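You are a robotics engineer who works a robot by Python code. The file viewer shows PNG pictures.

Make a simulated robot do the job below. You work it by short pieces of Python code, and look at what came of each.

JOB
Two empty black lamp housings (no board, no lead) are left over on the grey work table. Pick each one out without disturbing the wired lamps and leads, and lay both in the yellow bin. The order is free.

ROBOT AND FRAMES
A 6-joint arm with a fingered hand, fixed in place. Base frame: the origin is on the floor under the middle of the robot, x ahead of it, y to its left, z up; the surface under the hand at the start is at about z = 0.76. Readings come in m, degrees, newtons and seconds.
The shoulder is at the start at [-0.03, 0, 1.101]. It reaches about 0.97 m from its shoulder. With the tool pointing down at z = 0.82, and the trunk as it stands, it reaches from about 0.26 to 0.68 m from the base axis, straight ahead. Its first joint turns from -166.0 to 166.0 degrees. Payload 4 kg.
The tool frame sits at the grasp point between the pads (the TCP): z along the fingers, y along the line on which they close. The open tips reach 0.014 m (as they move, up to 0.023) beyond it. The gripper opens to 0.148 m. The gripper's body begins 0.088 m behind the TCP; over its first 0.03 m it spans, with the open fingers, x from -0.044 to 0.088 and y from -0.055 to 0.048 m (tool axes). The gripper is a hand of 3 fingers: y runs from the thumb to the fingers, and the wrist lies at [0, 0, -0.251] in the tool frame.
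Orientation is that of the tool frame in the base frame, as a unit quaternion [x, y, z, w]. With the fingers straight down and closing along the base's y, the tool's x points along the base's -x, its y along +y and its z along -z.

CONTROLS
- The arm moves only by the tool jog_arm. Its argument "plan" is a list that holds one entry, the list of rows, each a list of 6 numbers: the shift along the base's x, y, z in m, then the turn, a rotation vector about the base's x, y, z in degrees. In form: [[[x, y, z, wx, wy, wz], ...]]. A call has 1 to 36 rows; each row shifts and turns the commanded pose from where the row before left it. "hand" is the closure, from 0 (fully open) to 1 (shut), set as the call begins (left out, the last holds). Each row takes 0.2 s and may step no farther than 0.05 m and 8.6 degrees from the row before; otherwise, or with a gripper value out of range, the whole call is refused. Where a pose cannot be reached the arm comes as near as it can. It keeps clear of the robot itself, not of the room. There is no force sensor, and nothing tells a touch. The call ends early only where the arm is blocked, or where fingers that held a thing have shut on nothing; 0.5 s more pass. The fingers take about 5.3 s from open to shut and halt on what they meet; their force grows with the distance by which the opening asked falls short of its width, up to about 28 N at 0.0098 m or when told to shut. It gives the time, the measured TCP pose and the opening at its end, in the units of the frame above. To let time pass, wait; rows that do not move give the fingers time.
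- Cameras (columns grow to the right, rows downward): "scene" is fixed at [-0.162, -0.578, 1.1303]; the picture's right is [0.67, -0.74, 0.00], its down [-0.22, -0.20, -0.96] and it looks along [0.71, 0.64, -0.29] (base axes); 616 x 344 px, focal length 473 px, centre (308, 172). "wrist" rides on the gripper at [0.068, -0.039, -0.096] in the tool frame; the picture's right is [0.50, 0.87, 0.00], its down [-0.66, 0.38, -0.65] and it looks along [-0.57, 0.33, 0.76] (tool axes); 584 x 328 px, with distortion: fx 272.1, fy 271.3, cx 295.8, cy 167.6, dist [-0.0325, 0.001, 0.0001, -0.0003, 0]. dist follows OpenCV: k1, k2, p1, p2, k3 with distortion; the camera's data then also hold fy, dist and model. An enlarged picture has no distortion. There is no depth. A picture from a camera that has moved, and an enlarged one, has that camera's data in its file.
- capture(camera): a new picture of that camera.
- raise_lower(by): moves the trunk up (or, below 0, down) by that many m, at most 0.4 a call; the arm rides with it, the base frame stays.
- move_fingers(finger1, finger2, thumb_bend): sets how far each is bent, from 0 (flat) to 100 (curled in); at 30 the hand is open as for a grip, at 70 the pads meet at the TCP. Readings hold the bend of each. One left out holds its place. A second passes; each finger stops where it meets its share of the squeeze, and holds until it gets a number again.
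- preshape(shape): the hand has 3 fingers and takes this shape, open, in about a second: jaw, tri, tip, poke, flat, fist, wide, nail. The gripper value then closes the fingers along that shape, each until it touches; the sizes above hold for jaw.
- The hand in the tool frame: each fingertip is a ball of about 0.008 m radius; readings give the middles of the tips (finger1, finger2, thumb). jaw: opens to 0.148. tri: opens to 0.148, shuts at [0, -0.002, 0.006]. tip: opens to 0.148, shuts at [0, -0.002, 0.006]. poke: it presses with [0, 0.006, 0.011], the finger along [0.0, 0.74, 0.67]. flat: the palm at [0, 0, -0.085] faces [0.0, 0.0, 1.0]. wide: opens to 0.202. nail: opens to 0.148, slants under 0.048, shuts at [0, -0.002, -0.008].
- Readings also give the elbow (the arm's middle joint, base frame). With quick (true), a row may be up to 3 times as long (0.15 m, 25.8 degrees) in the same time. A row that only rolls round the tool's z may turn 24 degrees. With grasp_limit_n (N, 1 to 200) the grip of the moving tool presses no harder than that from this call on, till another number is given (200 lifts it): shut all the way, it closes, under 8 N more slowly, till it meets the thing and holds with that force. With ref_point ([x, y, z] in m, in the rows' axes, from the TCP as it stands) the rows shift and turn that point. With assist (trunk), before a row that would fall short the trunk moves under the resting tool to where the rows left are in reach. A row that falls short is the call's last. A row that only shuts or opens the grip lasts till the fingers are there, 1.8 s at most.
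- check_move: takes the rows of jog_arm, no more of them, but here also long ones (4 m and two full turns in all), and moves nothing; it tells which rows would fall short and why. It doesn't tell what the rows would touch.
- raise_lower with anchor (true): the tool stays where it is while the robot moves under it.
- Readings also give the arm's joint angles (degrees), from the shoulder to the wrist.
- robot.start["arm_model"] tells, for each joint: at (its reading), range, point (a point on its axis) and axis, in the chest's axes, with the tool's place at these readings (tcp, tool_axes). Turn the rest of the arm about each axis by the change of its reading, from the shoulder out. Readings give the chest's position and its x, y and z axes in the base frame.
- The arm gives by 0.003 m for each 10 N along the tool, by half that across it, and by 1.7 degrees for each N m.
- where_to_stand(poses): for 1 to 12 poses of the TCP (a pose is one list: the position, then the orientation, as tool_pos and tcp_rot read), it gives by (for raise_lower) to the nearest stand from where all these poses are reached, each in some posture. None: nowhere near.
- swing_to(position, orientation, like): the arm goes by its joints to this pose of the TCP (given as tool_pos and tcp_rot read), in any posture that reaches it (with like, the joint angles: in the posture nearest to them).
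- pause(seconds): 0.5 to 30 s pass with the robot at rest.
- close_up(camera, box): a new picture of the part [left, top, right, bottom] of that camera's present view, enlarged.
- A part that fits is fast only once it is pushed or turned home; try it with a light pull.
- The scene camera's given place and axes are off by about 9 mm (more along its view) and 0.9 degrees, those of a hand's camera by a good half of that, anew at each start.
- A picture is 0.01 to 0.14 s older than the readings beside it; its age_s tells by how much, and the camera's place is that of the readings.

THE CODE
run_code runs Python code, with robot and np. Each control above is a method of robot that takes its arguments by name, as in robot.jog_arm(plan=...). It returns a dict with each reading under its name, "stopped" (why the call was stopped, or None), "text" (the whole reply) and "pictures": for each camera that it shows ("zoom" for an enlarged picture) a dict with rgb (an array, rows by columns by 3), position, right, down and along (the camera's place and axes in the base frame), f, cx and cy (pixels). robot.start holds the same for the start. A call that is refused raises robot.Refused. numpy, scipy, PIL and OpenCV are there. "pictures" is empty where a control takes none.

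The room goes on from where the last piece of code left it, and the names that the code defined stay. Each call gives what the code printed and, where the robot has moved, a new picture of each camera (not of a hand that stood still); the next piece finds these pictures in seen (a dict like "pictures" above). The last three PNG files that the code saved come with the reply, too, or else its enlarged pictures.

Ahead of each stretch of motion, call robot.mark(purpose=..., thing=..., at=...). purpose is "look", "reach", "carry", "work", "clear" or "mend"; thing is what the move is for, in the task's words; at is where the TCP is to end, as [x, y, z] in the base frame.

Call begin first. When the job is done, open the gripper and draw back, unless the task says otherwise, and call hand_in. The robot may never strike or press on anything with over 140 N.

Request:
begin()

```text
The code runs in /workdir/runs/start0.
time: 0.0
tool_pos: [0.4723, 0.1592, 0.9904]
tcp_rot: [-0.001, 1.0, 0.0, 0.0]
finger_gap: 0.1479
shape: jaw
bend: [30.0, 30.0, 30.0]
fingertips: [[0.0705, 0.0409, 0.0063], [-0.0716, 0.0406, 0.0066], [-0.0002, -0.0816, 0.0062]]
joint angles: [-18.6, 21.9, 0.0, 94.1, -3.4, 55.7, -69.7]
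elbow: [0.1832, 0.0559, 1.4054]
trunk travel left (down, up): [-0.252, 0.065]
chest position: [-0.0605, -0.0002, 1.1049]
chest axes: [[0.9883, -0.0002, -0.1525], [0.0002, 1.0, 0.0], [0.1525, 0.0, 0.9883]]
at 0 s; pictures: scene, wrist
```

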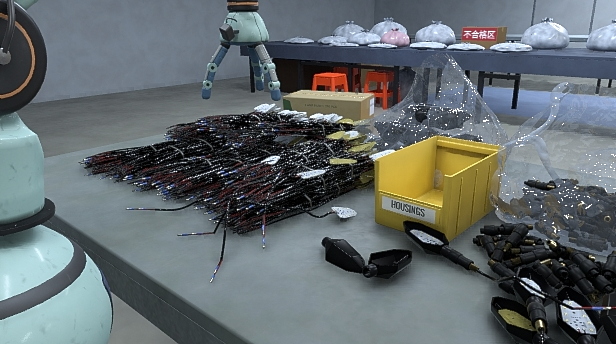

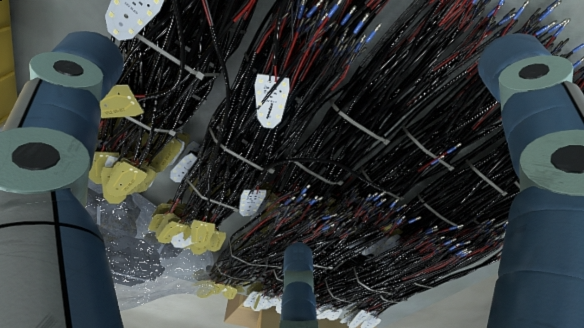

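```python
from PIL import Image
import json
print({k:v for k,v in robot.start.items() if k not in('pictures','text')})
p=robot.start['pictures']['scene']
print({k:v for k,v in p.items() if k!='rgb'})
def zoom(cam,box,name):
    r=robot.close_up(camera=cam,box=box)
    z=r['pictures']['zoom']
    Image.fromarray(z['rgb']).save(name)
    print({k:v for k,v in z.items() if k!='rgb'}, z['rgb'].shape)
    return z
z1=zoom('scene',[305,215,435,295],'z1.png')
z2=zoom('scene',[350,110,550,270],'z2.png')
z3=zoom('scene',[400,200,616,344],'z3.png')
```

```text
{'stopped': None, 'time': 0.0, 'tool_pos': [0.4723, 0.1592, 0.9904], 'tcp_rot': [-0.001, 1.0, 0.0, 0.0], 'finger_gap': 0.1479, 'shape': 'jaw', 'bend': [30.0, 30.0, 30.0], 'fingertips': [[0.0705, 0.0409, 0.0063], [-0.0716, 0.0406, 0.0066], [-0.0002, -0.0816, 0.0062]], 'joint angles': [-18.6, 21.9, 0.0, 94.1, -3.4, 55.7, -69.7], 'elbow': [0.1832, 0.0559, 1.4054], 'trunk travel left (down, up)': [-0.252, 0.065], 'chest position': [-0.0605, -0.0002, 1.1049], 'chest axes': [[0.9883, -0.0002, -0.1525], [0.0002, 1.0, 0.0], [0.1525, 0.0, 0.9883]], 'arm_model': {'at': [-18.55, 21.85, 0.0, 94.15, -3.37, 55.72, -69.73], 'range': [[-164.0, 164.0], [-84.0, 118.0], [0.0, 0.0], [2.0, 147.0], [-164.0, 164.0], [-115.0, 115.0], [-172.0, 172.0]], 'point': [[0.03, 0.0, -0.1675], [0.03, 0.0, 0.0], [0.0696, 0.0133, 0.1043], [0.1956, 0.0556, 0.3334], [0.3056, 0.0925, 0.3191], [0.5059, 0.1597, 0.216], [0.5165, 0.1597, 0.1469]], 'axis': [[0.0, 0.0, -1.0], [-0.3182, 0.948, 0.0], [0.0, 0.0, 0.0], [-0.3182, 0.948, 0.0], [0.8521, 0.286, -0.4383], [-0.3421, 0.9382, -0.0529], [0.1527, 0.0, -0.9883]], 'slides': [False, False, False, False, False, False, False], 'tcp': [0.5441, 0.1597, -0.0317], 'tool_axes': [[-0.9883, 0.0003, -0.1527], [0.0003, 1.0, 0.0],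 [0.1527, 0.0, -0.9883]]}}
{'position': array([-0.162 , -0.578 ,  1.1303]), 'right': array([ 0.6685, -0.7437,  0.    ]), 'down': array([-0.2192, -0.197 , -0.9556]), 'along': array([ 0.7106,  0.6388, -0.2947]), 'f': 472.6, 'cx': 308.0, 'cy': 172.0, 'age_s': 0.068}
{'position': array([-0.162 , -0.578 ,  1.1303]), 'right': array([ 0.6685, -0.7437,  0.    ]), 'down': array([-0.2192, -0.197 , -0.9556]), 'along': array([ 0.7106,  0.6388, -0.2947]), 'f': 2032.0, 'cx': 41.4, 'cy': -184.9, 'age_s': 0.068} (344, 616, 3)
{'position': array([-0.162 , -0.578 ,  1.1303]), 'right': array([ 0.6685, -0.7437,  0.    ]), 'down': array([-0.2192, -0.197 , -0.9556]), 'along': array([ 0.7106,  0.6388, -0.2947]), 'f': 1016.0, 'cx': 2.7, 'cy': 133.3, 'age_s': 0.068} (344, 616, 3)
{'position': array([-0.162 , -0.578 ,  1.1303]), 'right': array([ 0.6685, -0.7437,  0.    ]), 'down': array([-0.2192, -0.197 , -0.9556]), 'along': array([ 0.7106,  0.6388, -0.2947]), 'f': 1128.9, 'cx': -119.8, 'cy': -66.9, 'age_s': 0.068} (344, 616, 3)
at 0 s; pictures: z1.png, z2.png, z3.png
```

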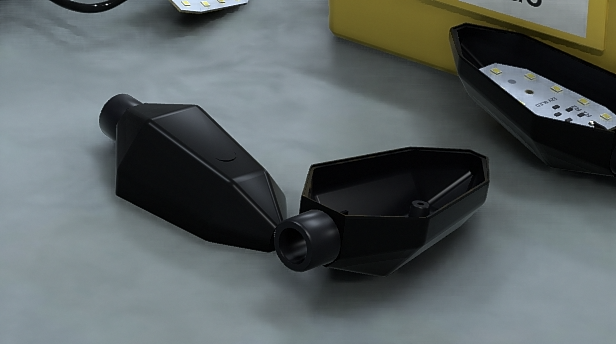

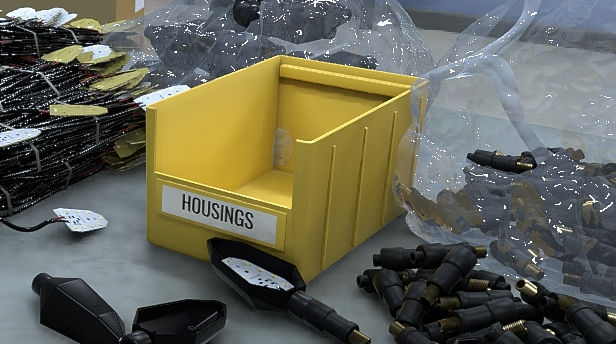

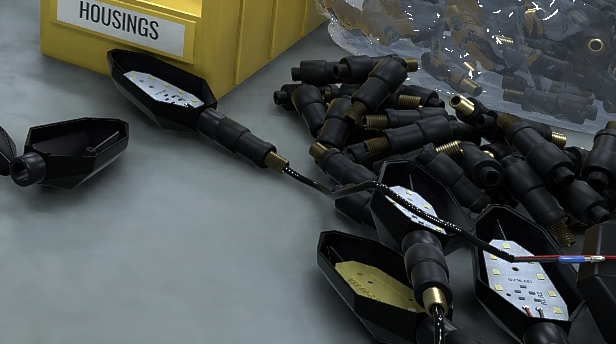

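```python
def ray(p,u,v):
    d=np.array(p['along'])+np.array(p['right'])*(u-p['cx'])/p['f']+np.array(p['down'])*(v-p['cy'])/p.get('fy',p['f'])
    return np.array(p['position']),d/np.linalg.norm(d)
def hit(p,u,v,z):
    o,d=ray(p,u,v); return o+d*(z-o[2])/d[2]
def proj(p,X):
    r=np.array(X)-np.array(p['position']); a=r@np.array(p['along'])
    return np.array([p['cx']+p['f']*(r@np.array(p['right']))/a,p['cy']+p.get('fy',p['f'])*(r@np.array(p['down']))/a]).T
np.set_printoptions(precision=4,suppress=True)
for n,u,v,z in [('A neck end',112,113,.775),('A base corner',117,196,.76),('A base2',208,241,.76),('A tip near',272,252,.76),('A tip far',287,215,.76),('A top1',150,120,.79),('A top2',195,105,.79),
 ('B neck',292,246,.775),('B rim1',305,197,.785),('B rim2',310,166,.785),('B rim3',412,148,.785),('B rim4',473,150,.785),('B rim5',488,158,.785),('B rim6',489,181,.785),('B rim7',430,216,.785),('B rim8',345,216,.785),('B bottom',385,275,.76)]:
    print(n,hit(z1,u,v,z))
for n,u,v,z in [('bin FL bot',148,241,.76),('bin FR bot',305,285,.76),('bin BR bot',408,212,.76)]:
    print(n,hit(z2,u,v,z))
for z in (.86,.87,.88,.89):
    print(z,[hit(z2,u,v,z) for u,v in [(148,108),(305,143),(424,80),(280,56)]])
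za=zoom('scene',[315,228,375,283],'za.png'); zb=zoom('scene',[358,235,418,290],'zb.png')
for n in 'ab':
    im=np.array(Image.open(f'z{n}.png')).astype(float)/255
    Image.fromarray((im**0.55*255).astype('uint8')).resize((1232,688),Image.LANCZOS).save(f'z{n}.png')
```

```text
A neck end [ 0.4114 -0.1007  0.775 ]
A base corner [ 0.3807 -0.1293  0.76  ]
A base2 [ 0.3762 -0.1766  0.76  ]
A tip near [ 0.3854 -0.1989  0.76  ]
A tip far [ 0.4119 -0.1867  0.76  ]
A top1 [ 0.3922 -0.1356  0.79  ]
A top2 [ 0.4142 -0.1402  0.79  ]
B neck [ 0.3713 -0.217   0.775 ]
B rim1 [ 0.3885 -0.2101  0.785 ]
B rim2 [ 0.4097 -0.1976  0.785 ]
B rim3 [ 0.4476 -0.2177  0.785 ]
B rim4 [ 0.4615 -0.2356  0.785 ]
B rim5 [ 0.4594 -0.2432  0.785 ]
B rim6 [ 0.4434 -0.2529  0.785 ]
B rim7 [ 0.4062 -0.2509  0.785 ]
B rim8 [ 0.3862 -0.2287  0.785 ]
B bottom [ 0.3989 -0.2385  0.76  ]
bin FL bot [ 0.5702 -0.0996  0.76  ]
bin FR bot [ 0.5803 -0.2494  0.76  ]
bin BR bot [ 0.8024 -0.2497  0.76  ]
0.86 [array([ 0.6479, -0.0419,  0.86  ]), array([ 0.6453, -0.2082,  0.86  ]), array([ 0.9424, -0.2014,  0.86  ]), array([ 0.9457, -0.0291,  0.86  ])]
0.87 [array([ 0.6179, -0.0617,  0.87  ]), array([ 0.6154, -0.2219,  0.87  ]), array([ 0.9016, -0.2153,  0.87  ]), array([ 0.9047, -0.0494,  0.87  ])]
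0.88 [array([ 0.5879, -0.0815,  0.88  ]), array([ 0.5856, -0.2356,  0.88  ]), array([ 0.8607, -0.2293,  0.88  ]), array([ 0.8637, -0.0697,  0.88  ])]
0.89 [array([ 0.558 , -0.1014,  0.89  ]), array([ 0.5557, -0.2493,  0.89  ]), array([ 0.8199, -0.2432,  0.89  ]), array([ 0.8227, -0.09  ,  0.89  ])]
{'position': array([-0.162 , -0.578 ,  1.1303]), 'right': array([ 0.6685, -0.7437,  0.    ]), 'down': array([-0.2192, -0.197 , -0.9556]), 'along': array([ 0.7106,  0.6388, -0.2947]), 'f': 2955.7, 'cx': 76.6, 'cy': -350.3, 'age_s': 0.068} (344, 616, 3)
{'position': array([-0.162 , -0.578 ,  1.1303]), 'right': array([ 0.6685, -0.7437,  0.    ]), 'down': array([-0.2192, -0.197 , -0.9556]), 'along': array([ 0.7106,  0.6388, -0.2947]), 'f': 2955.7, 'cx': -192.4, 'cy': -394.0, 'age_s': 0.068} (344, 616, 3)
at 0 s; pictures: za.png, zb.png
```

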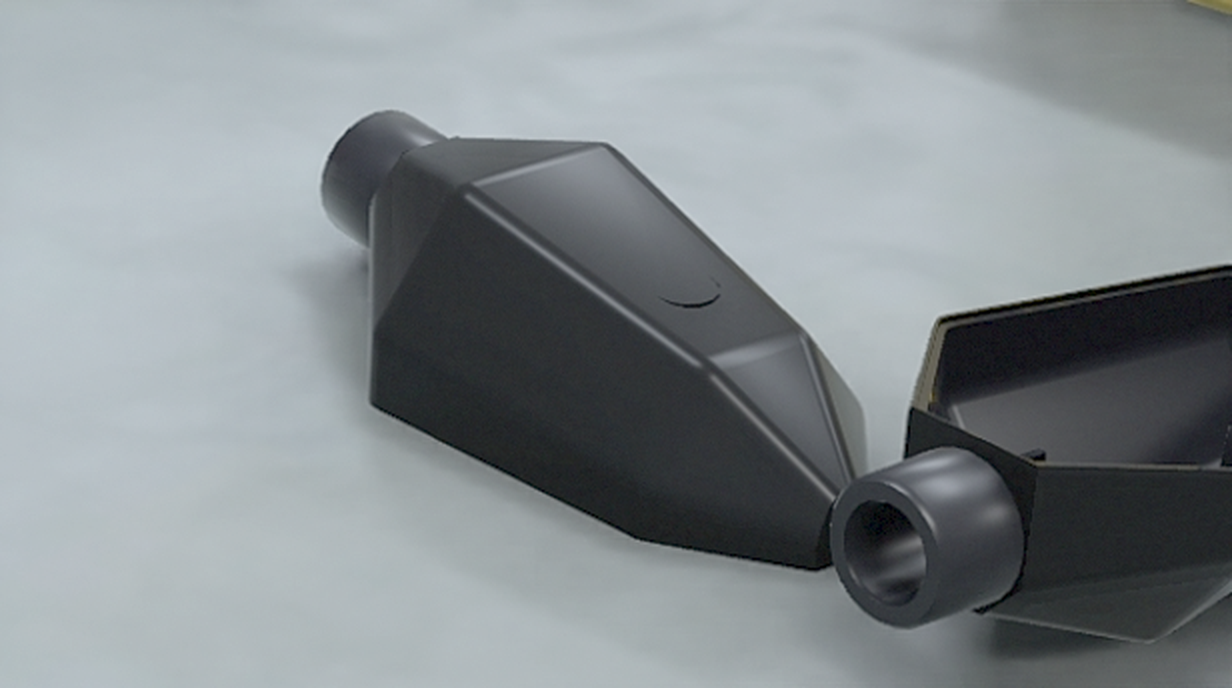

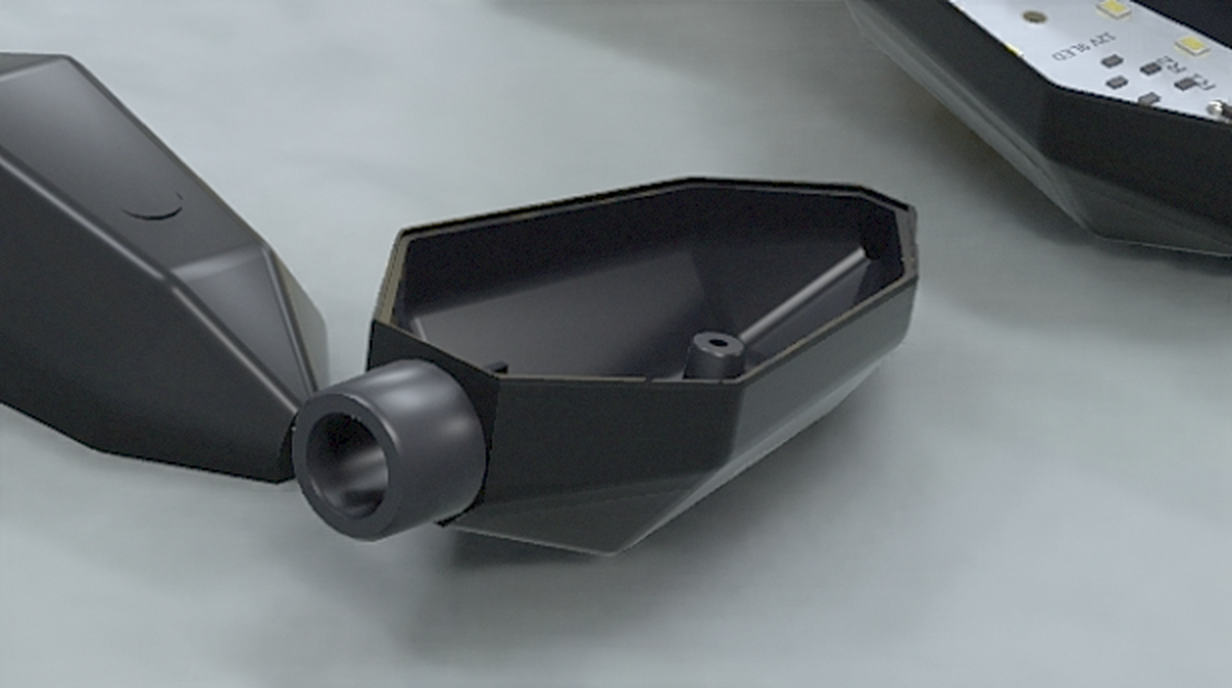

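```python
from scipy.optimize import least_squares
from scipy.spatial.transform import Rotation as R
# housing frame: u from neck end to tip, v lateral, w from rim plane toward the opening (body at negative w)
def model(d):
    w0,l1,w1,l2,w2,l3,w3,b1,bw1,h1,b2,bw2,h2=d
    m={}
    for s,n in((1,'+'),(-1,'-')):
        m['r0'+n]=[0,s*w0,0];m['r1'+n]=[l1,s*w1,0];m['r2'+n]=[l2,s*w2,0];m['r3'+n]=[l3,s*w3,0]
        m['b1'+n]=[b1,s*bw1,-h1];m['b2'+n]=[b2,s*bw2,-h2]
    return {k:np.array(v,float) for k,v in m.items()}
def poseA(q,zt=.76): return R.from_euler('ZX',[q[2],180],degrees=True),np.array([q[0],q[1],zt])
def poseB(q): return R.from_euler('ZYX',q[3:6],degrees=True),np.array(q[:3])
obsA={'r1+':(371,402),'r2+':(638,539),'r3+':(818,569),'b1+':(468,187),'b1-':(608,144),'b2-':(806,335),'b2+':(708,365)}
obsB={'r0-':(497,376),'r0+':(374,321),'r1+':(400,231),'r2+':(695,177),'r3+':(862,187),'r3-':(912,207),'r2-':(916,274),'r1-':(742,383),'b1-':(612,555)}
def res(x):
    m=model(x[:13]);Ra,ta=poseA(x[13:16]);Rb,tb=poseB(x[16:22]);r=[]
    for k,uv in obsA.items(): r+=list(proj(za,Ra.apply(m[k])+ta)-np.array(uv)/2)
    for k,uv in obsB.items(): r+=list(proj(zb,Rb.apply(m[k])+tb)-np.array(uv)/2)
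    for k in('b1+','b1-','b2+'): r.append(((Rb.apply(m[k])+tb)[2]-.76)*2000)
    return r
x0=[.01,.02,.022,.06,.017,.085,.005,.02,.01,.03,.06,.007,.025, .405,-.115,-100, .385,-.22,.79,-10,0,0]
s=least_squares(res,x0,x_scale=[.01]*15+[10]+[.01]*3+[10]*3);print(s.x,np.abs(s.fun).max())
fit0=s.x
m=model(s.x[:13]);Ra,ta=poseA(s.x[13:16]);Rb,tb=poseB(s.x[16:22])
for k in m: print(k,Ra.apply(m[k])+ta,Rb.apply(m[k])+tb)
R0=R.from_quat([0,1,0,0])
def ori(psi,tilt=0): return R.from_euler('y',-tilt,degrees=True)*R.from_euler('z',psi,degrees=True)*R0
for pos,psi,t in[([.40,-.15,.775],-100,0),([.40,-.15,.775],80,0),([.63,-.175,.785],-20,0),([.68,-.175,.785],-30,0),([.73,-.175,.785],-30,0),([.73,-.175,.785],-30,15)]:
    print(pos,psi,t,robot.where_to_stand(poses=[pos+list(ori(psi,t).as_quat())])['text'])
zh=zoom('scene',[180,20,310,110],'zh.png')
```

```text
[   0.0096    0.025     0.0267    0.073     0.0177    0.0912    0.0038
    0.0248    0.0116    0.0281    0.0731    0.0078    0.0218    0.4139
   -0.1118 -106.2995    0.3786   -0.2245    0.7905   -6.111     6.4422
    0.0649] 1.7627381075874382
r0+ [ 0.4047 -0.1091  0.76  ] [ 0.3796 -0.215   0.7905]
r1+ [ 0.3812 -0.1283  0.76  ] [ 0.4061 -0.2006  0.7877]
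r2+ [ 0.3764 -0.1769  0.76  ] [ 0.4526 -0.2146  0.7823]
r3+ [ 0.3846 -0.1983  0.76  ] [ 0.4691 -0.2304  0.7803]
b1+ [ 0.3958 -0.1324  0.7881] [ 0.4013 -0.2152  0.7598]
b2+ [ 0.3859 -0.1798  0.7818] [ 0.4493 -0.2242  0.7606]
r0- [ 0.4231 -0.1145  0.76  ] [ 0.3776 -0.234   0.7905]
r1- [ 0.4325 -0.1432  0.76  ] [ 0.4004 -0.2537  0.7877]
r2- [ 0.4104 -0.1868  0.76  ] [ 0.4488 -0.2499  0.7823]
r3- [ 0.3919 -0.2004  0.76  ] [ 0.4683 -0.2379  0.7803]
b1- [ 0.418  -0.1389  0.7881] [ 0.3988 -0.2383  0.7598]
b2- [ 0.4008 -0.1842  0.7818] [ 0.4476 -0.2397  0.7606]
[0.4, -0.15, 0.775] -100 0 by: 0.0
[0.4, -0.15, 0.775] 80 0 by: 0.0
[0.63, -0.175, 0.785] -20 0 by: 0.0
[0.68, -0.175, 0.785] -30 0 by: None
[0.73, -0.175, 0.785] -30 0 by: None
[0.73, -0.175, 0.785] -30 15 by: None
{'position': array([-0.162 , -0.578 ,  1.1303]), 'right': array([ 0.6685, -0.7437,  0.    ]), 'down': array([-0.2192, -0.197 , -0.9556]), 'along': array([ 0.7106,  0.6388, -0.2947]), 'f': 1806.3, 'cx': 548.8, 'cy': 581.0, 'age_s': 0.068} (344, 616, 3)
at 0 s; pictures: scene, wrist, zh.png
```

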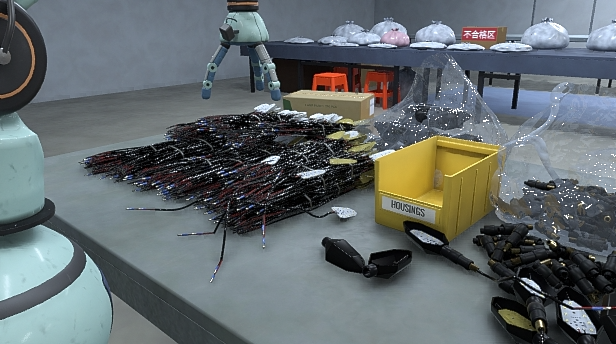

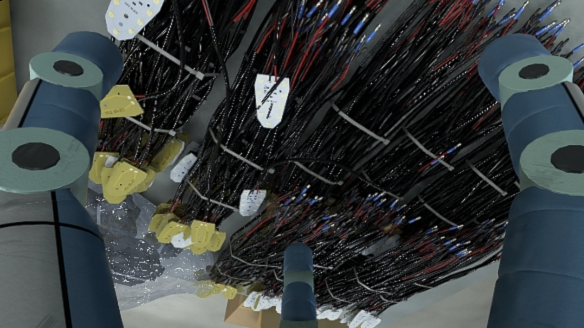

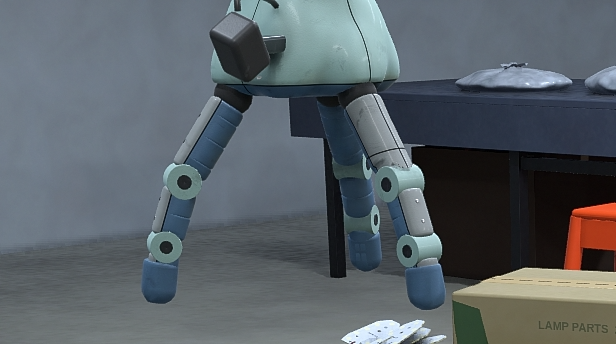

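```python
import cv2
st=robot.start
Rt=R.from_quat(st['tcp_rot']);pt=np.array(st['tool_pos'])
for f in st['fingertips']:
    X=Rt.apply(f)+pt; print(X,proj(zh,X), 'rad px',0.008*zh['f']/((X-zh['position'])@zh['along']))
# bin fit
def binpts(q):
    x,y,yaw,W,L,H,Hl=q;Rz=R.from_euler('z',yaw,degrees=True);o=np.array([x,y,.76])
    P={'FLb':[0,W/2,0],'FRb':[0,-W/2,0],'BRb':[L,-W/2,0],'FLt':[0,W/2,H],'FRt':[0,-W/2,H],'BRt':[L,-W/2,H],'BLt':[L,W/2,H],'lipL':[0,W/2-.004,Hl],'lipR':[0,-W/2+.01,Hl]}
    return {k:Rz.apply(v)+o for k,v in P.items()}
ob={'FLb':(148,241),'FRb':(305,285),'FLt':(146,108),'FRt':(306,143),'BRt':(428,80),'BLt':(280,55),'lipL':(154,173),'lipR':(294,208)}
s=least_squares(lambda q:np.concatenate([proj(z2,binpts(q)[k])-v for k,v in ob.items()]),[.575,-.175,0,.15,.26,.125,.07]);print(s.x,s.fun)
def trymove(p,Ro):
    rv=(Ro*Rt.inv()).as_rotvec(degrees=True)
    return robot.check_move(plan=[[list(map(float,list(np.array(p)-pt)+list(rv)))]])['text']
for pos,psi,t in[([.40,-.15,.775],-106,0),([.40,-.15,.775],74,0),([.63,-.175,.785],-20,0),([.68,-.175,.785],-30,10),([.70,-.175,.785],-30,15),([.72,-.175,.785],-30,20)]:
    print(pos,psi,t,trymove(pos,ori(psi,t)))
```

```text
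[0.4017 0.2    0.9841] [161.4282 317.6927] rad px 15.362575173448088
[0.5438 0.1999 0.9838] [363.7505 289.7268] rad px 13.872228385409555
[0.4727 0.0776 0.9842] [423.5489 326.4162] rad px 15.830070086176262
[ 0.5734 -0.1708  1.933   0.1513  0.2658  0.1256  0.0664] [-3.6594 -1.4621 -5.7867  0.6903  4.1558  0.6402  6.7874 -1.1528 -2.1775
 -0.6021  2.4682  2.3846 -2.8576 -0.431   0.645   0.3345]
[0.4, -0.15, 0.775] -106 0 every row is in reach
fingertips at the last pose, as now bent (base frame): [[0.46, -0.093, 0.77], [0.42, -0.229, 0.77], [0.322, -0.127, 0.77]]
[0.4, -0.15, 0.775] 74 0 would fall short: row 1 (row 1: joint 6 at its end (1 is at the shoulder); short by 0.034 m and 7.0 degrees; another posture of the arm reaches the last pose; with assist the robot looks for a place from which the rows are in reach)
fingertips at the last pose, as now bent (base frame): [[0.342, -0.206, 0.77], [0.381, -0.07, 0.77], [0.479, -0.172, 0.77]]
[0.63, -0.175, 0.785] -20 0 every row is in reach
fingertips at the last pose, as now bent (base frame): [[0.578, -0.112, 0.78], [0.711, -0.16, 0.78], [0.602, -0.251, 0.78]]
[0.68, -0.175, 0.785] -30 10 every row is in reach
fingertips at the last pose, as now bent (base frame): [[0.642, -0.103, 0.773], [0.762, -0.175, 0.794], [0.641, -0.245, 0.773]]
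[0.7, -0.175, 0.785] -30 15 every row is in reach
fingertips at the last pose, as now bent (base frame): [[0.663, -0.103, 0.769], [0.781, -0.175, 0.801], [0.662, -0.245, 0.769]]
[0.72, -0.175, 0.785] -30 20 every row is in reach
fingertips at the last pose, as now bent (base frame): [[0.684, -0.103, 0.766], [0.8, -0.175, 0.808], [0.684, -0.245, 0.766]]
at 0 s; pictures: scene, wrist
```

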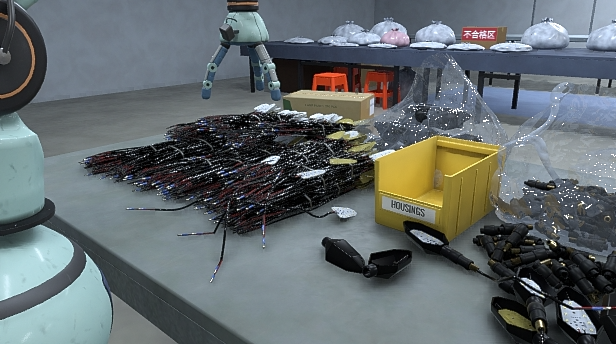

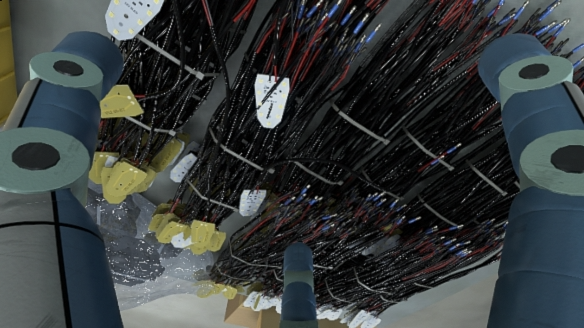

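```python
def adj(p,c):
    q=dict(p);Rr=R.from_rotvec(c[3:6],degrees=True)
    q['position']=np.array(p['position'])+c[:3]
    for k in('right','down','along'): q[k]=Rr.apply(np.array(p[k]))
    return q
tips0=[Rt.apply(f)+pt for f in st['fingertips']];tipobs=[(159,289),(367,258),(427,294)]
def res2(x):
    c=x[22:28];m=model(x[:13]);Ra,ta=poseA(x[13:16]);Rb,tb=poseB(x[16:22]);r=[]
    for k,uv in obsA.items(): r+=list(proj(adj(za,c),Ra.apply(m[k])+ta)-np.array(uv)/2)
    for k,uv in obsB.items(): r+=list(proj(adj(zb,c),Rb.apply(m[k])+tb)-np.array(uv)/2)
    for k in('b1+','b1-','b2+'): r.append(((Rb.apply(m[k])+tb)[2]-.76)*2000)
    for X,uv in zip(tips0,tipobs): r+=list((proj(adj(zh,c),X)-uv)/2)
    r+=list(c[:3]/.006)+list(c[3:]/.55)
    return r
s=least_squares(res2,list(fit0)+[0]*6,x_scale=[.01]*15+[10]+[.01]*3+[10]*3+[.01]*3+[1]*3);print(s.x,np.abs(s.fun).max())
fit1=s.x
Ra,ta=poseA(fit1[13:16]);print('A grasp',Ra.apply([.042,.005,0])+ta)
c=fit1[22:28]
s=least_squares(lambda q:np.concatenate([proj(adj(z2,c),binpts(q)[k])-v for k,v in ob.items()]),[.575,-.175,0,.15,.26,.125,.07]);print(s.x)
from scipy.interpolate import CubicSpline, PchipInterpolator
from scipy.spatial.transform import Slerp
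state=dict(st)
def cur(): return np.array(state['tool_pos']),R.from_quat(state['tcp_rot'])
def path(wps,v=.04,w=7.,blend=.04,ramp=2.5,vend=None):
    # wps: list of (pos,Rot); polyline with rounded corners, eased start/end
    p0,r0=cur();P=np.array([p0]+[np.array(a,float) for a,b in wps]);RV=np.array([np.zeros(3)]+[(b*r0.inv()).as_rotvec(degrees=True) for a,b in wps])
    Q=np.hstack([P/v,RV/w])
    def seglen(Q): d=np.diff(Q,axis=0);return np.maximum(np.linalg.norm(d[:,:3],axis=1),np.linalg.norm(d[:,3:],axis=1))
    sk=np.r_[0,np.cumsum(seglen(Q))];ss=np.linspace(0,sk[-1],600)
    D=np.array([np.interp(ss,sk,Q[:,i]) for i in range(6)]).T
    k=int(min(250,blend/v/(ss[1]-ss[0])))
    if k>0 and len(wps)>1:
        E=np.vstack([2*D[0]-D[k:0:-1],D,2*D[-1]-D[-2:-k-2:-1]]);ker=np.ones(2*k+1)/(2*k+1)
        D=np.array([np.convolve(E[:,i],ker,'valid') for i in range(6)]).T
    sl=np.r_[0,np.cumsum(seglen(D))];L=sl[-1];n=1
    while True:
        i=np.arange(n);sp=np.minimum(1,np.minimum((i+.8)/ramp,(n-i-.2)/(vend or ramp)))
        if sp.sum()>=L: break
        n+=1
    t=np.r_[0,np.cumsum(sp)]/sp.sum()*L
    S=np.array([np.interp(t,sl,D[:,i]) for i in range(6)]).T
    PP=S[:,:3]*v;RR=[R.from_rotvec(a*w,degrees=True)*r0 for a in S[:,3:]]
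    rows=[[float(a) for a in np.r_[PP[i+1]-PP[i],(RR[i+1]*RR[i].inv()).as_rotvec(degrees=True)]] for i in range(n)]
    return rows,PP,RR
def jog(rows,**kw):
    r=robot.jog_arm(plan=[rows],**kw);state.update(r);print(r['text']);return r
rows,PP,RR=path([([.395,-.10,.975],ori(-38)),([.38,-.168,.865],ori(-46))],v=.045,blend=.07)
print(PP);print(robot.check_move(plan=[rows])['text'])
```

```text
[   0.0092    0.0238    0.0256    0.0697    0.017     0.0871    0.0036
    0.0239    0.011     0.0269    0.07      0.0074    0.0209    0.3887
   -0.1276 -106.2386    0.3549   -0.2359    0.7897   -6.2318    7.127
   -0.0779    0.0037    0.0032   -0.0076   -0.0265    0.8074    0.0389] 1.8494695941983537
A grasp [ 0.3722 -0.1666  0.76  ]
[ 0.5372 -0.1869  1.0952  0.1448  0.2428  0.1197  0.0635]
[[ 0.4723  0.1592  0.9904]
 [ 0.4684  0.146   0.9896]
 [ 0.4595  0.1164  0.9879]
 [ 0.4472  0.0752  0.9854]
 [ 0.435   0.034   0.983 ]
 [ 0.4227 -0.0072  0.9805]
 [ 0.4105 -0.0483  0.9773]
 [ 0.3993 -0.0875  0.964 ]
 [ 0.3907 -0.1203  0.9378]
 [ 0.3852 -0.1446  0.9028]
 [ 0.3816 -0.1608  0.8766]
 [ 0.38   -0.168   0.865 ]]
every row is in reach
fingertips at the last pose, as now bent (base frame): [[0.361, -0.088, 0.86], [0.459, -0.19, 0.86], [0.322, -0.224, 0.86]]
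at 0 s; pictures: scene, wrist
```

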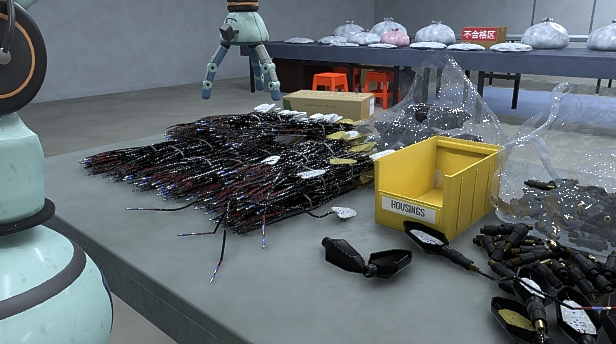

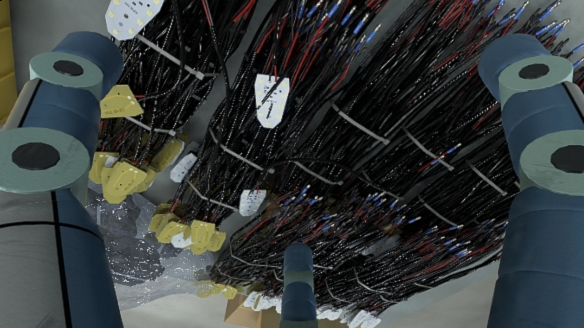

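```python
w_start=robot.capture(camera='wrist')['pictures']['wrist']
wz0=robot.close_up(camera='wrist',box=[250,225,350,290])['pictures']['zoom']
hov=[.372,-.167,.86]
robot.mark(purpose='reach',thing='empty black lamp housing (face down)',at=[.372,-.167,.784])
rows,PP,RR=path([([.388,-.10,.975],ori(-38)),(hov,ori(-46))],v=.045,blend=.07)
r=jog(rows,hand=0.38)
stH=dict(state)
wH=robot.capture(camera='wrist')['pictures']['wrist']
Image.fromarray(wH['rgb']).resize((1168,656),Image.LANCZOS).save('w.png')
zs1=zoom('scene',[280,150,440,290],'zs1.png')
```

```text
time: 2.7
tool_pos: [0.3725, -0.1661, 0.8596]
tcp_rot: [0.392, 0.92, 0.002, -0.001]
finger_gap: 0.0913
shape: jaw
bend: [45.0, 45.0, 45.0]
fingertips: [[0.0458, 0.0276, 0.006], [-0.0453, 0.0265, 0.0068], [-0.0002, -0.0541, 0.0059]]
joint angles: [22.9, 24.9, 0.0, 118.0, 7.4, 29.3, -72.9]
elbow: [0.1954, -0.0766, 1.3945]
joints allow a turn about the tool's z of: [240.0, -100.0]
trunk travel left (down, up): [-0.252, 0.065]
chest position: [-0.0606, -0.0002, 1.1049]
chest axes: [[0.9883, 0.0, -0.1524], [0.0, 1.0, 0.0], [0.1524, 0.0, 0.9883]]
{'position': array([-0.162 , -0.578 ,  1.1303]), 'right': array([ 0.6685, -0.7437,  0.    ]), 'down': array([-0.2192, -0.197 , -0.9556]), 'along': array([ 0.7106,  0.6388, -0.2947]), 'f': 1161.2, 'cx': 180.2, 'cy': 54.1, 'age_s': 0.106} (344, 616, 3)
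at 3 s; pictures: scene, wrist, w.png, zs1.png
```

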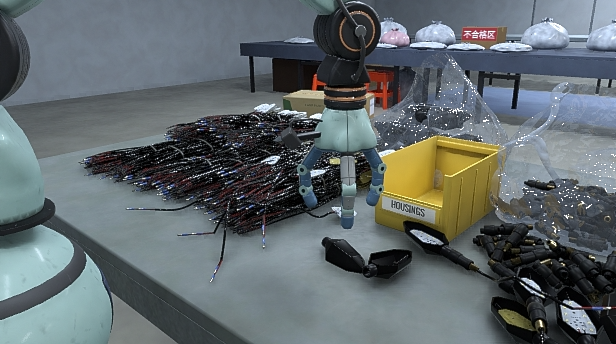

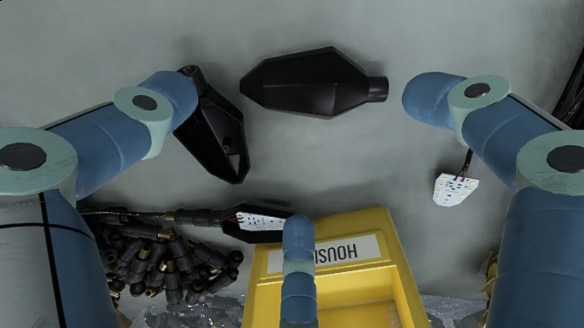

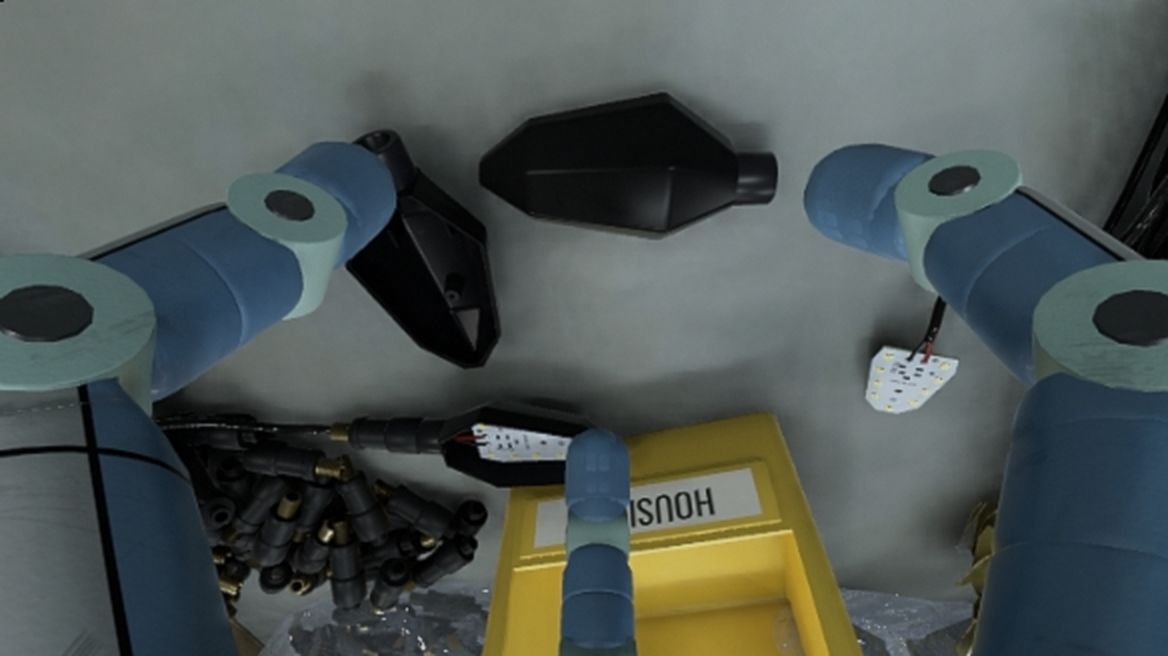

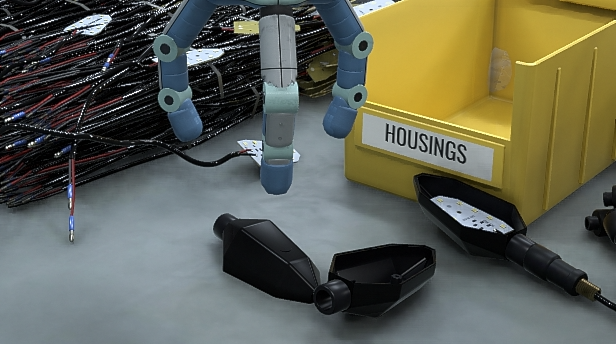

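```python
def zoom2(cam,box,name,g=0.6):
    z=robot.close_up(camera=cam,box=box)['pictures']['zoom']
    im=(z['rgb'].astype(float)/255)**g*255
    h,w=im.shape[:2]
    Image.fromarray(im.astype('uint8')).resize((2*w,2*h),Image.LANCZOS).save(name);return z
wA=zoom2('wrist',[230,35,400,130],'wA.png',.5)
wB=zoom2('wrist',[130,55,300,195],'wB.png',.5)
sT=zoom2('scene',[290,170,395,235],'sT.png',.8)
print({k:v for k,v in wA.items() if k!='rgb'});print({k:v for k,v in wH.items() if k!='rgb'})
```

```text
{'position': array([ 0.2988, -0.1456,  0.9564]), 'right': array([0.2768, 0.9609, 0.0037]), 'down': array([ 0.7278, -0.2122,  0.6522]), 'along': array([ 0.6275, -0.1778, -0.7581]), 'f': 918.1, 'cx': 225.9, 'cy': 454.6, 'age_s': 0.05}
{'position': array([ 0.2988, -0.1456,  0.9564]), 'right': array([0.2768, 0.9609, 0.0037]), 'down': array([ 0.7278, -0.2122,  0.6522]), 'along': array([ 0.6275, -0.1778, -0.7581]), 'f': 272.1, 'cx': 295.8, 'cy': 167.6, 'fy': 271.3, 'dist': array([-0.0325,  0.001 ,  0.0001, -0.0003,  0.    ]), 'model': 'radial', 'age_s': 0.05}
at 3 s; pictures: wA.png, wB.png, sT.png
```

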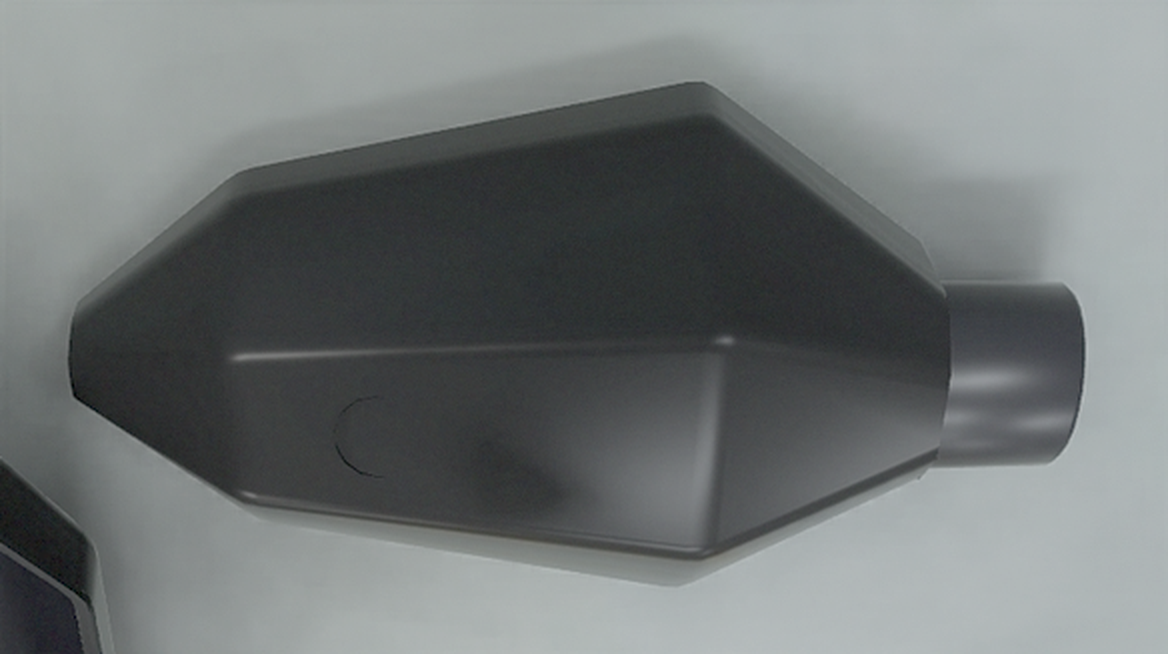

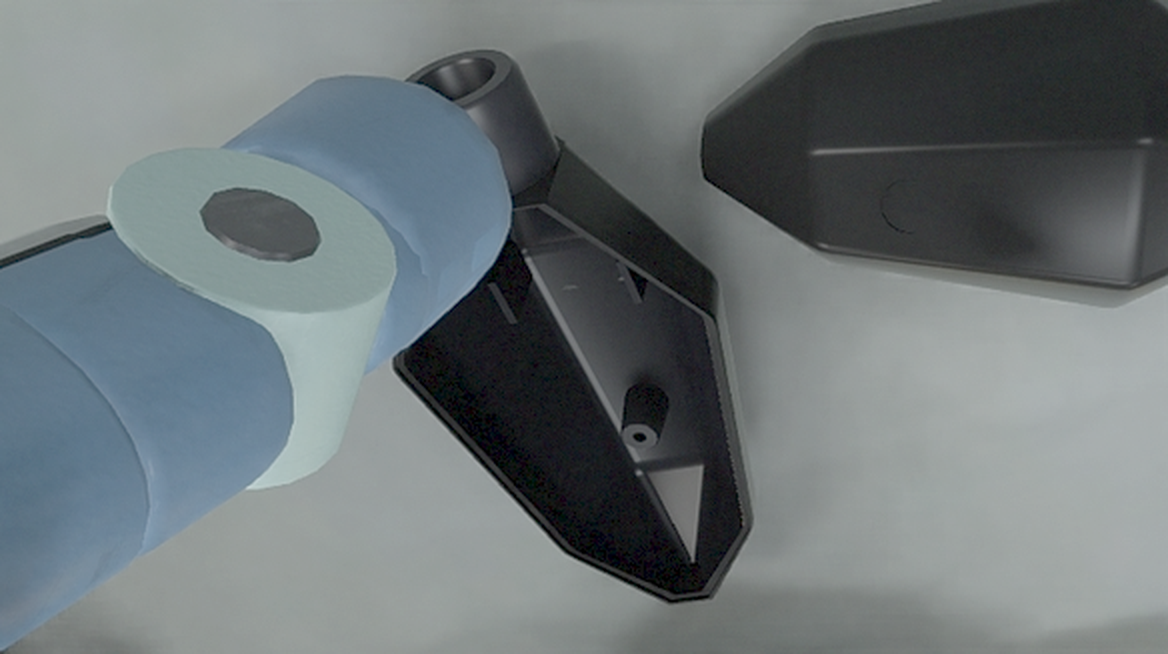

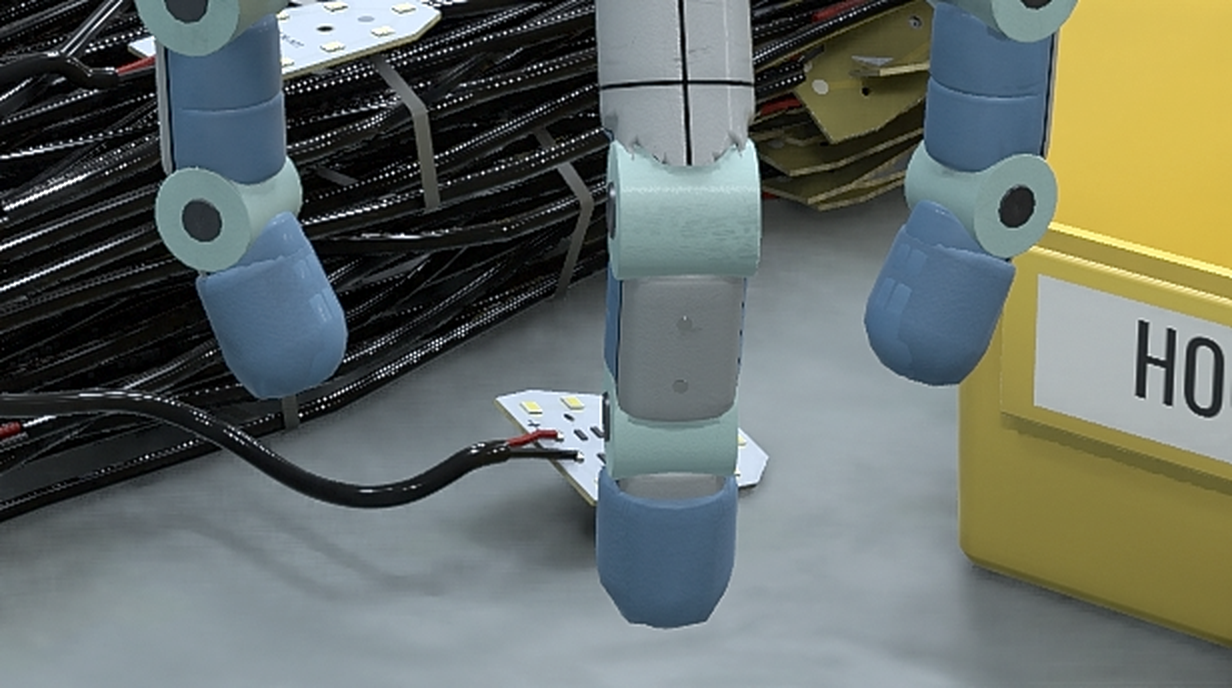

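```python
owA={'r0+':(922,240),'r1+':(701,80),'r2+':(238,171),'r3+':(77,303),'b1+':(724,343),'b2+':(231,358),'b2-':(246,499),'b1-':(706,556)}
owB={'r0+':(545,204),'r1+':(716,317),'r2+':(753,526),'r3+':(713,598),'r3-':(668,603),'r2-':(563,552),'r1-':(392,366)}
RH=R.from_quat(stH['tcp_rot']);pH=np.array(stH['tool_pos'])
tipsH=[RH.apply(f)+pH for f in [[.0462,.0267,.006],[-.0462,.0267,.006],[0,-.0535,.006]]]
oT=[(286,338),(926,325),(667,565)];owT=[(853,195),(597,459),(346,194)]
def und(p,uv):
    K=np.array([[p['f'],0,p['cx']],[0,p['fy'],p['cy']],[0,0,1]])
    return cv2.undistortPoints(np.array([[uv]],float),K,np.array(p['dist']),P=K)[0,0]
def res3(x,zs=.01):
    c=x[22:28];cw=x[28:34];zt=x[34];m=model(x[:13]);Ra,ta=poseA(x[13:16],zt);Rb,tb=poseB(x[16:22]);r=[]
    for k,uv in obsA.items(): r+=list(proj(adj(za,c),Ra.apply(m[k])+ta)-np.array(uv)/2)
    for k,uv in obsB.items(): r+=list(proj(adj(zb,c),Rb.apply(m[k])+tb)-np.array(uv)/2)
    for k,uv in owA.items(): r+=list(proj(adj(wA,cw),Ra.apply(m[k])+ta)-np.array(uv)/2)
    for k,uv in owB.items(): r+=list(proj(adj(wB,cw),Rb.apply(m[k])+tb)-np.array(uv)/2)
    for k in('b1+','b1-','b2+'): r.append(((Rb.apply(m[k])+tb)[2]-zt)*2000)
    for X,uv in zip(tips0,tipobs): r+=list((proj(adj(zh,c),X)-uv)/2)
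    for X,uv in zip(tipsH,oT): r+=list((proj(adj(sT,c),X)-np.array(uv)/2)/3)
    for X,uv in zip(tipsH,owT): r+=list((proj(adj(wH,cw),X)-und(wH,np.array(uv)/2))/2)
    r+=list(c[:3]/.006)+list(c[3:]/.55)+list(cw[:3]/.003)+list(cw[3:]/.35)+[(zt-.76)/zs]
    return r
s=least_squares(res3,list(fit1)+[0]*6+[.76],x_scale=[.01]*15+[10]+[.01]*3+[10]*3+([.01]*3+[1]*3)*2+[.01]);print(s.x);print(s.fun)
fit2=s.x;print('sd',np.sqrt(np.diag(np.linalg.inv(s.jac.T@s.jac))))
m=model(fit2[:13]);Ra,ta=poseA(fit2[13:16],fit2[34]);Rb,tb=poseB(fit2[16:22])
for k in m: print(k,Ra.apply(m[k])+ta,Rb.apply(m[k])+tb)
print('A grasp',Ra.apply([.042,.005,0])+ta)
cS=fit2[22:28];cW=fit2[28:34]
for h in(.008,.010,.012,.014): print(h,2*proj(adj(za,cS),Ra.apply(m['r1+']+[0,0,-h])+ta),2*proj(adj(wA,cW),Ra.apply(m['r1+']+[0,0,-h])+ta),2*proj(adj(wA,cW),Ra.apply(m['r2+']+[0,0,-h])+ta),2*proj(adj(zb,cS),Rb.apply(m['r1-']+[0,0,-h])+tb))
```

```text
[   0.0093    0.0235    0.0255    0.069     0.0173    0.0867    0.004
    0.0234    0.011     0.0269    0.0689    0.0074    0.0206    0.3938
   -0.1233 -105.2528    0.3606   -0.2316    0.79     -6.1167    7.1965
   -0.2732    0.0126    0.0059   -0.0064   -0.0761    0.9333    0.3093
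    0.003    -0.0022   -0.0108   -0.1104   -0.5521    0.146     0.7601]
[ 0.6711  1.4821  1.6242 -0.1945  0.341   0.5407 -0.6078 -1.4779 -0.619
 -1.3276 -0.5357 -1.4677  0.1765 -0.4126  0.531   1.1357  0.1032 -0.234
  0.2906  0.1886 -2.6018  1.1233 -0.0493 -0.1783  1.5199  0.785   0.8275
  0.7369 -1.316   0.4226 -0.1512 -1.3454 -0.5169  1.0669  1.1295 -0.7473
  0.0158  0.4264  1.2113  0.1966 -0.2978 -0.5669 -0.0838 -0.9589 -0.8079
 -0.7357 -0.9162 -0.0822  0.3382 -1.2878  0.066   0.5616 -0.3679  0.4748
 -0.8352  0.1207  0.8578  0.3933  0.7028  0.5332 -0.1496  1.6643  0.5177
  0.7263  1.6269  0.3722 -0.1018 -0.5324  0.6405 -0.6597  0.4988  1.1988
  0.1997 -0.9771  0.664  -0.3017 -1.0795 -0.9439  0.5529 -0.2474 -0.5258
  0.7018  0.1839  2.0984  0.9861 -1.0679 -0.1384  1.6969  0.5623  0.9843
 -0.7393 -3.6039 -0.3155 -1.5775  0.4171  0.0056]
sd [0.0002 0.0002 0.0002 0.0004 0.0001 0.0005 0.0001 0.0003 0.0001 0.0002
 0.0005 0.0001 0.0002 0.0008 0.0006 0.2206 0.0007 0.0005 0.0008 0.2002
 0.2365 0.3025 0.003  0.0018 0.003  0.1359 0.2111 0.1522 0.0006 0.0007
 0.0006 0.25   0.2277 0.1865 0.0009]
r0+ [ 0.3848 -0.1208  0.7601] [ 0.3616 -0.2224  0.7899]
r1+ [ 0.3629 -0.1392  0.7601] [ 0.3864 -0.2087  0.7869]
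r2+ [ 0.3589 -0.1853  0.7601] [ 0.4305 -0.2217  0.7813]
r3+ [ 0.367  -0.2059  0.7601] [ 0.4466 -0.2368  0.7791]
b1+ [ 0.377 -0.143  0.787] [ 0.3815 -0.2229  0.7603]
b2+ [ 0.3685 -0.1878  0.7807] [ 0.4267 -0.2313  0.7609]
r0- [ 0.4027 -0.1257  0.7601] [ 0.3596 -0.2409  0.79  ]
r1- [ 0.4122 -0.1527  0.7601] [ 0.381  -0.2595  0.7872]
r2- [ 0.3923 -0.1944  0.7601] [ 0.4268 -0.2561  0.7814]
r3- [ 0.3748 -0.208   0.7601] [ 0.4457 -0.2448  0.7791]
b1- [ 0.3982 -0.1488  0.787 ] [ 0.3791 -0.2448  0.7604]
b2- [ 0.3828 -0.1917  0.7807] [ 0.4251 -0.2461  0.7609]
A grasp [ 0.3779 -0.1625  0.7601]
0.008 [372.4339 348.3564] [712.4998 105.9879] [231.1201 201.6403] [730.8016 448.5041]
0.01 [372.4569 334.1462] [714.9126 113.1636] [229.318  209.4072] [728.667  464.6159]
0.012 [372.4799 319.9126] [717.3686 120.4679] [227.4847 217.3087] [726.5352 480.7066]
0.014 [372.503  305.6556] [719.869  127.9042] [225.6193 225.3485] [724.4061 496.7763]
at 3 s; pictures: none, as the robot has not moved
```

```python
poly=np.array([m[k][:2] for k in('r0+','r1+','r2+','r3+','r3-','r2-','r1-','r0-')])
def sd(p): return -cv2.pointPolygonTest((poly*1e4).astype('float32'),(float(p[0]*1e4),float(p[1]*1e4)),True)/1e4
def contact(uc,rot=0,rb=.0085):
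    f=lambda q:[sd(np.array([uc,q[0]])+q[1]*np.array([np.cos(a),np.sin(a)]))-rb for a in np.radians(np.array([30,150,270])+rot)]
    s=least_squares(f,[.004,.037],diff_step=1e-2);return s.x,s.fun
for uc in(.034,.036,.038,.040,.042):
    print(uc,[(rot,)+contact(uc,rot) for rot in(-5,0,5)])
gA=Ra.apply([.038,.0045,0])+ta;gA[2]=.7755;print(gA)
robot.mark(purpose='reach',thing='empty black lamp housing (face down)',at=list(map(float,gA)))
rows,PP,RR=path([([gA[0],gA[1],.815],ori(-45.5)),(gA,ori(-45.5))],v=.022,blend=.015,ramp=2,vend=3)
r=jog(rows)
s1=zoom2('scene',[295,215,415,295],'s1.png',.7)
w1=robot.capture(camera='wrist')['pictures']['wrist']
```

```text
0.034 [(-5, array([0.0056, 0.0374]), array([-0.0047,  0.0041, -0.0012])), (0, array([0.0053, 0.0371]), array([-0.0025,  0.0024, -0.0005])), (5, array([0.0051, 0.0369]), array([-0.0005,  0.0005, -0.0001]))]
0.036 [(-5, array([0.0059, 0.0377]), array([-0.0039,  0.0035, -0.0009])), (0, array([0.0057, 0.0372]), array([-0.0018,  0.0017, -0.0004])), (5, array([0.0055, 0.037 ]), array([ 0.0002, -0.0002,  0.    ]))]
0.038 [(-5, array([0.0058, 0.038 ]), array([-0.0028,  0.0027, -0.    ])), (0, array([0.006 , 0.0373]), array([-0.001 ,  0.0009, -0.0002])), (5, array([0.0058, 0.0371]), array([ 0.001 , -0.001 ,  0.0002]))]
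0.04 [(-5, array([0.006 , 0.0379]), array([-0.0016,  0.0015, -0.    ])), (0, array([0.0063, 0.0374]), array([-0.0001,  0.0001, -0.    ])), (5, array([0.0061, 0.0372]), array([ 0.0018, -0.0018,  0.0003]))]
0.042 [(-5, array([0.0062, 0.0377]), array([-0.0004,  0.0004, -0.    ])), (0, array([0.0065, 0.0373]), array([ 0.001, -0.001,  0.   ])), (5, array([0.0065, 0.0371]), array([ 0.0025, -0.0026,  0.0002]))]
[ 0.3794 -0.1588  0.7755]
time: 4.4
tool_pos: [0.3794, -0.1599, 0.7762]
tcp_rot: [0.388, 0.922, -0.001, 0.003]
finger_gap: 0.0913
shape: jaw
bend: [45.0, 45.0, 45.0]
fingertips: [[0.0458, 0.0276, 0.006], [-0.0453, 0.0265, 0.0068], [-0.0002, -0.0541, 0.0059]]
joint angles: [20.9, 36.3, 0.0, 116.5, 9.3, 19.0, -73.7]
elbow: [0.247, -0.089, 1.3415]
joints allow a turn about the tool's z of: [240.0, -100.0]
trunk travel left (down, up): [-0.252, 0.065]
chest position: [-0.0606, -0.0002, 1.1049]
chest axes: [[0.9883, 0.0, -0.1524], [0.0, 1.0, 0.0], [0.1524, 0.0, 0.9883]]
at 4 s; pictures: scene, wrist, s1.png
```

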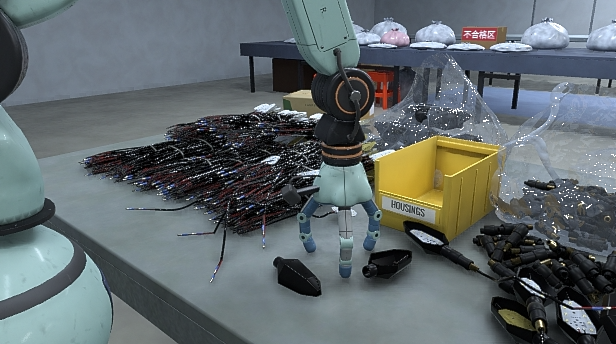

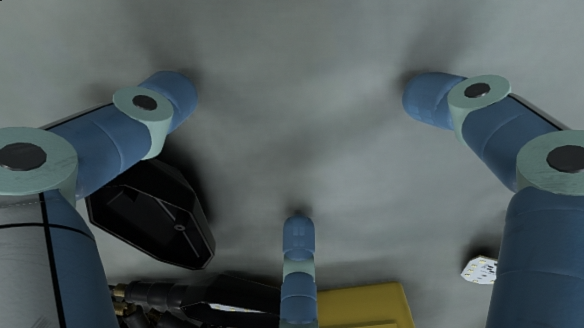

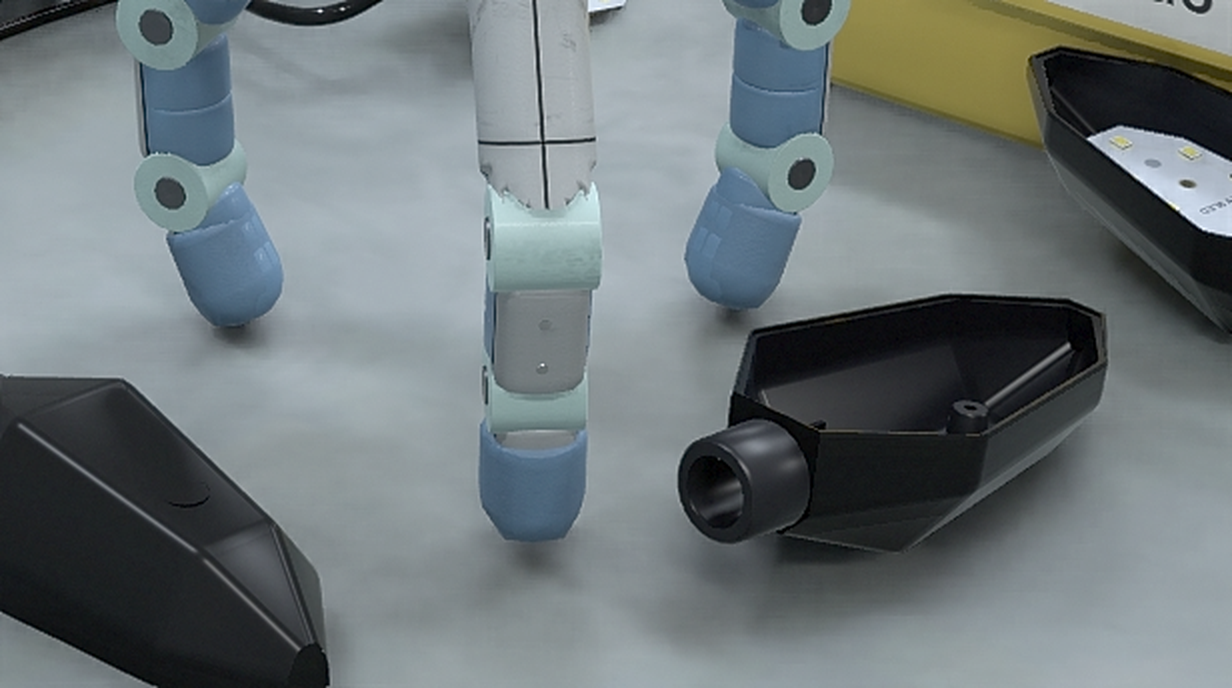

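```python
za2=zoom2('scene',[262,248,336,304],'za2.png',.55)
zb2=zoom2('scene',[358,235,418,290],'zb2.png',.55)
sc=robot.capture(camera='scene')['pictures']['scene']
Image.fromarray(np.vstack([robot.start['pictures']['scene']['rgb'][100:],sc['rgb'][100:]])).resize((1232,976),Image.LANCZOS).save('cmp.png')
```

```text
at 4 s; pictures: za2.png, zb2.png, cmp.png
```

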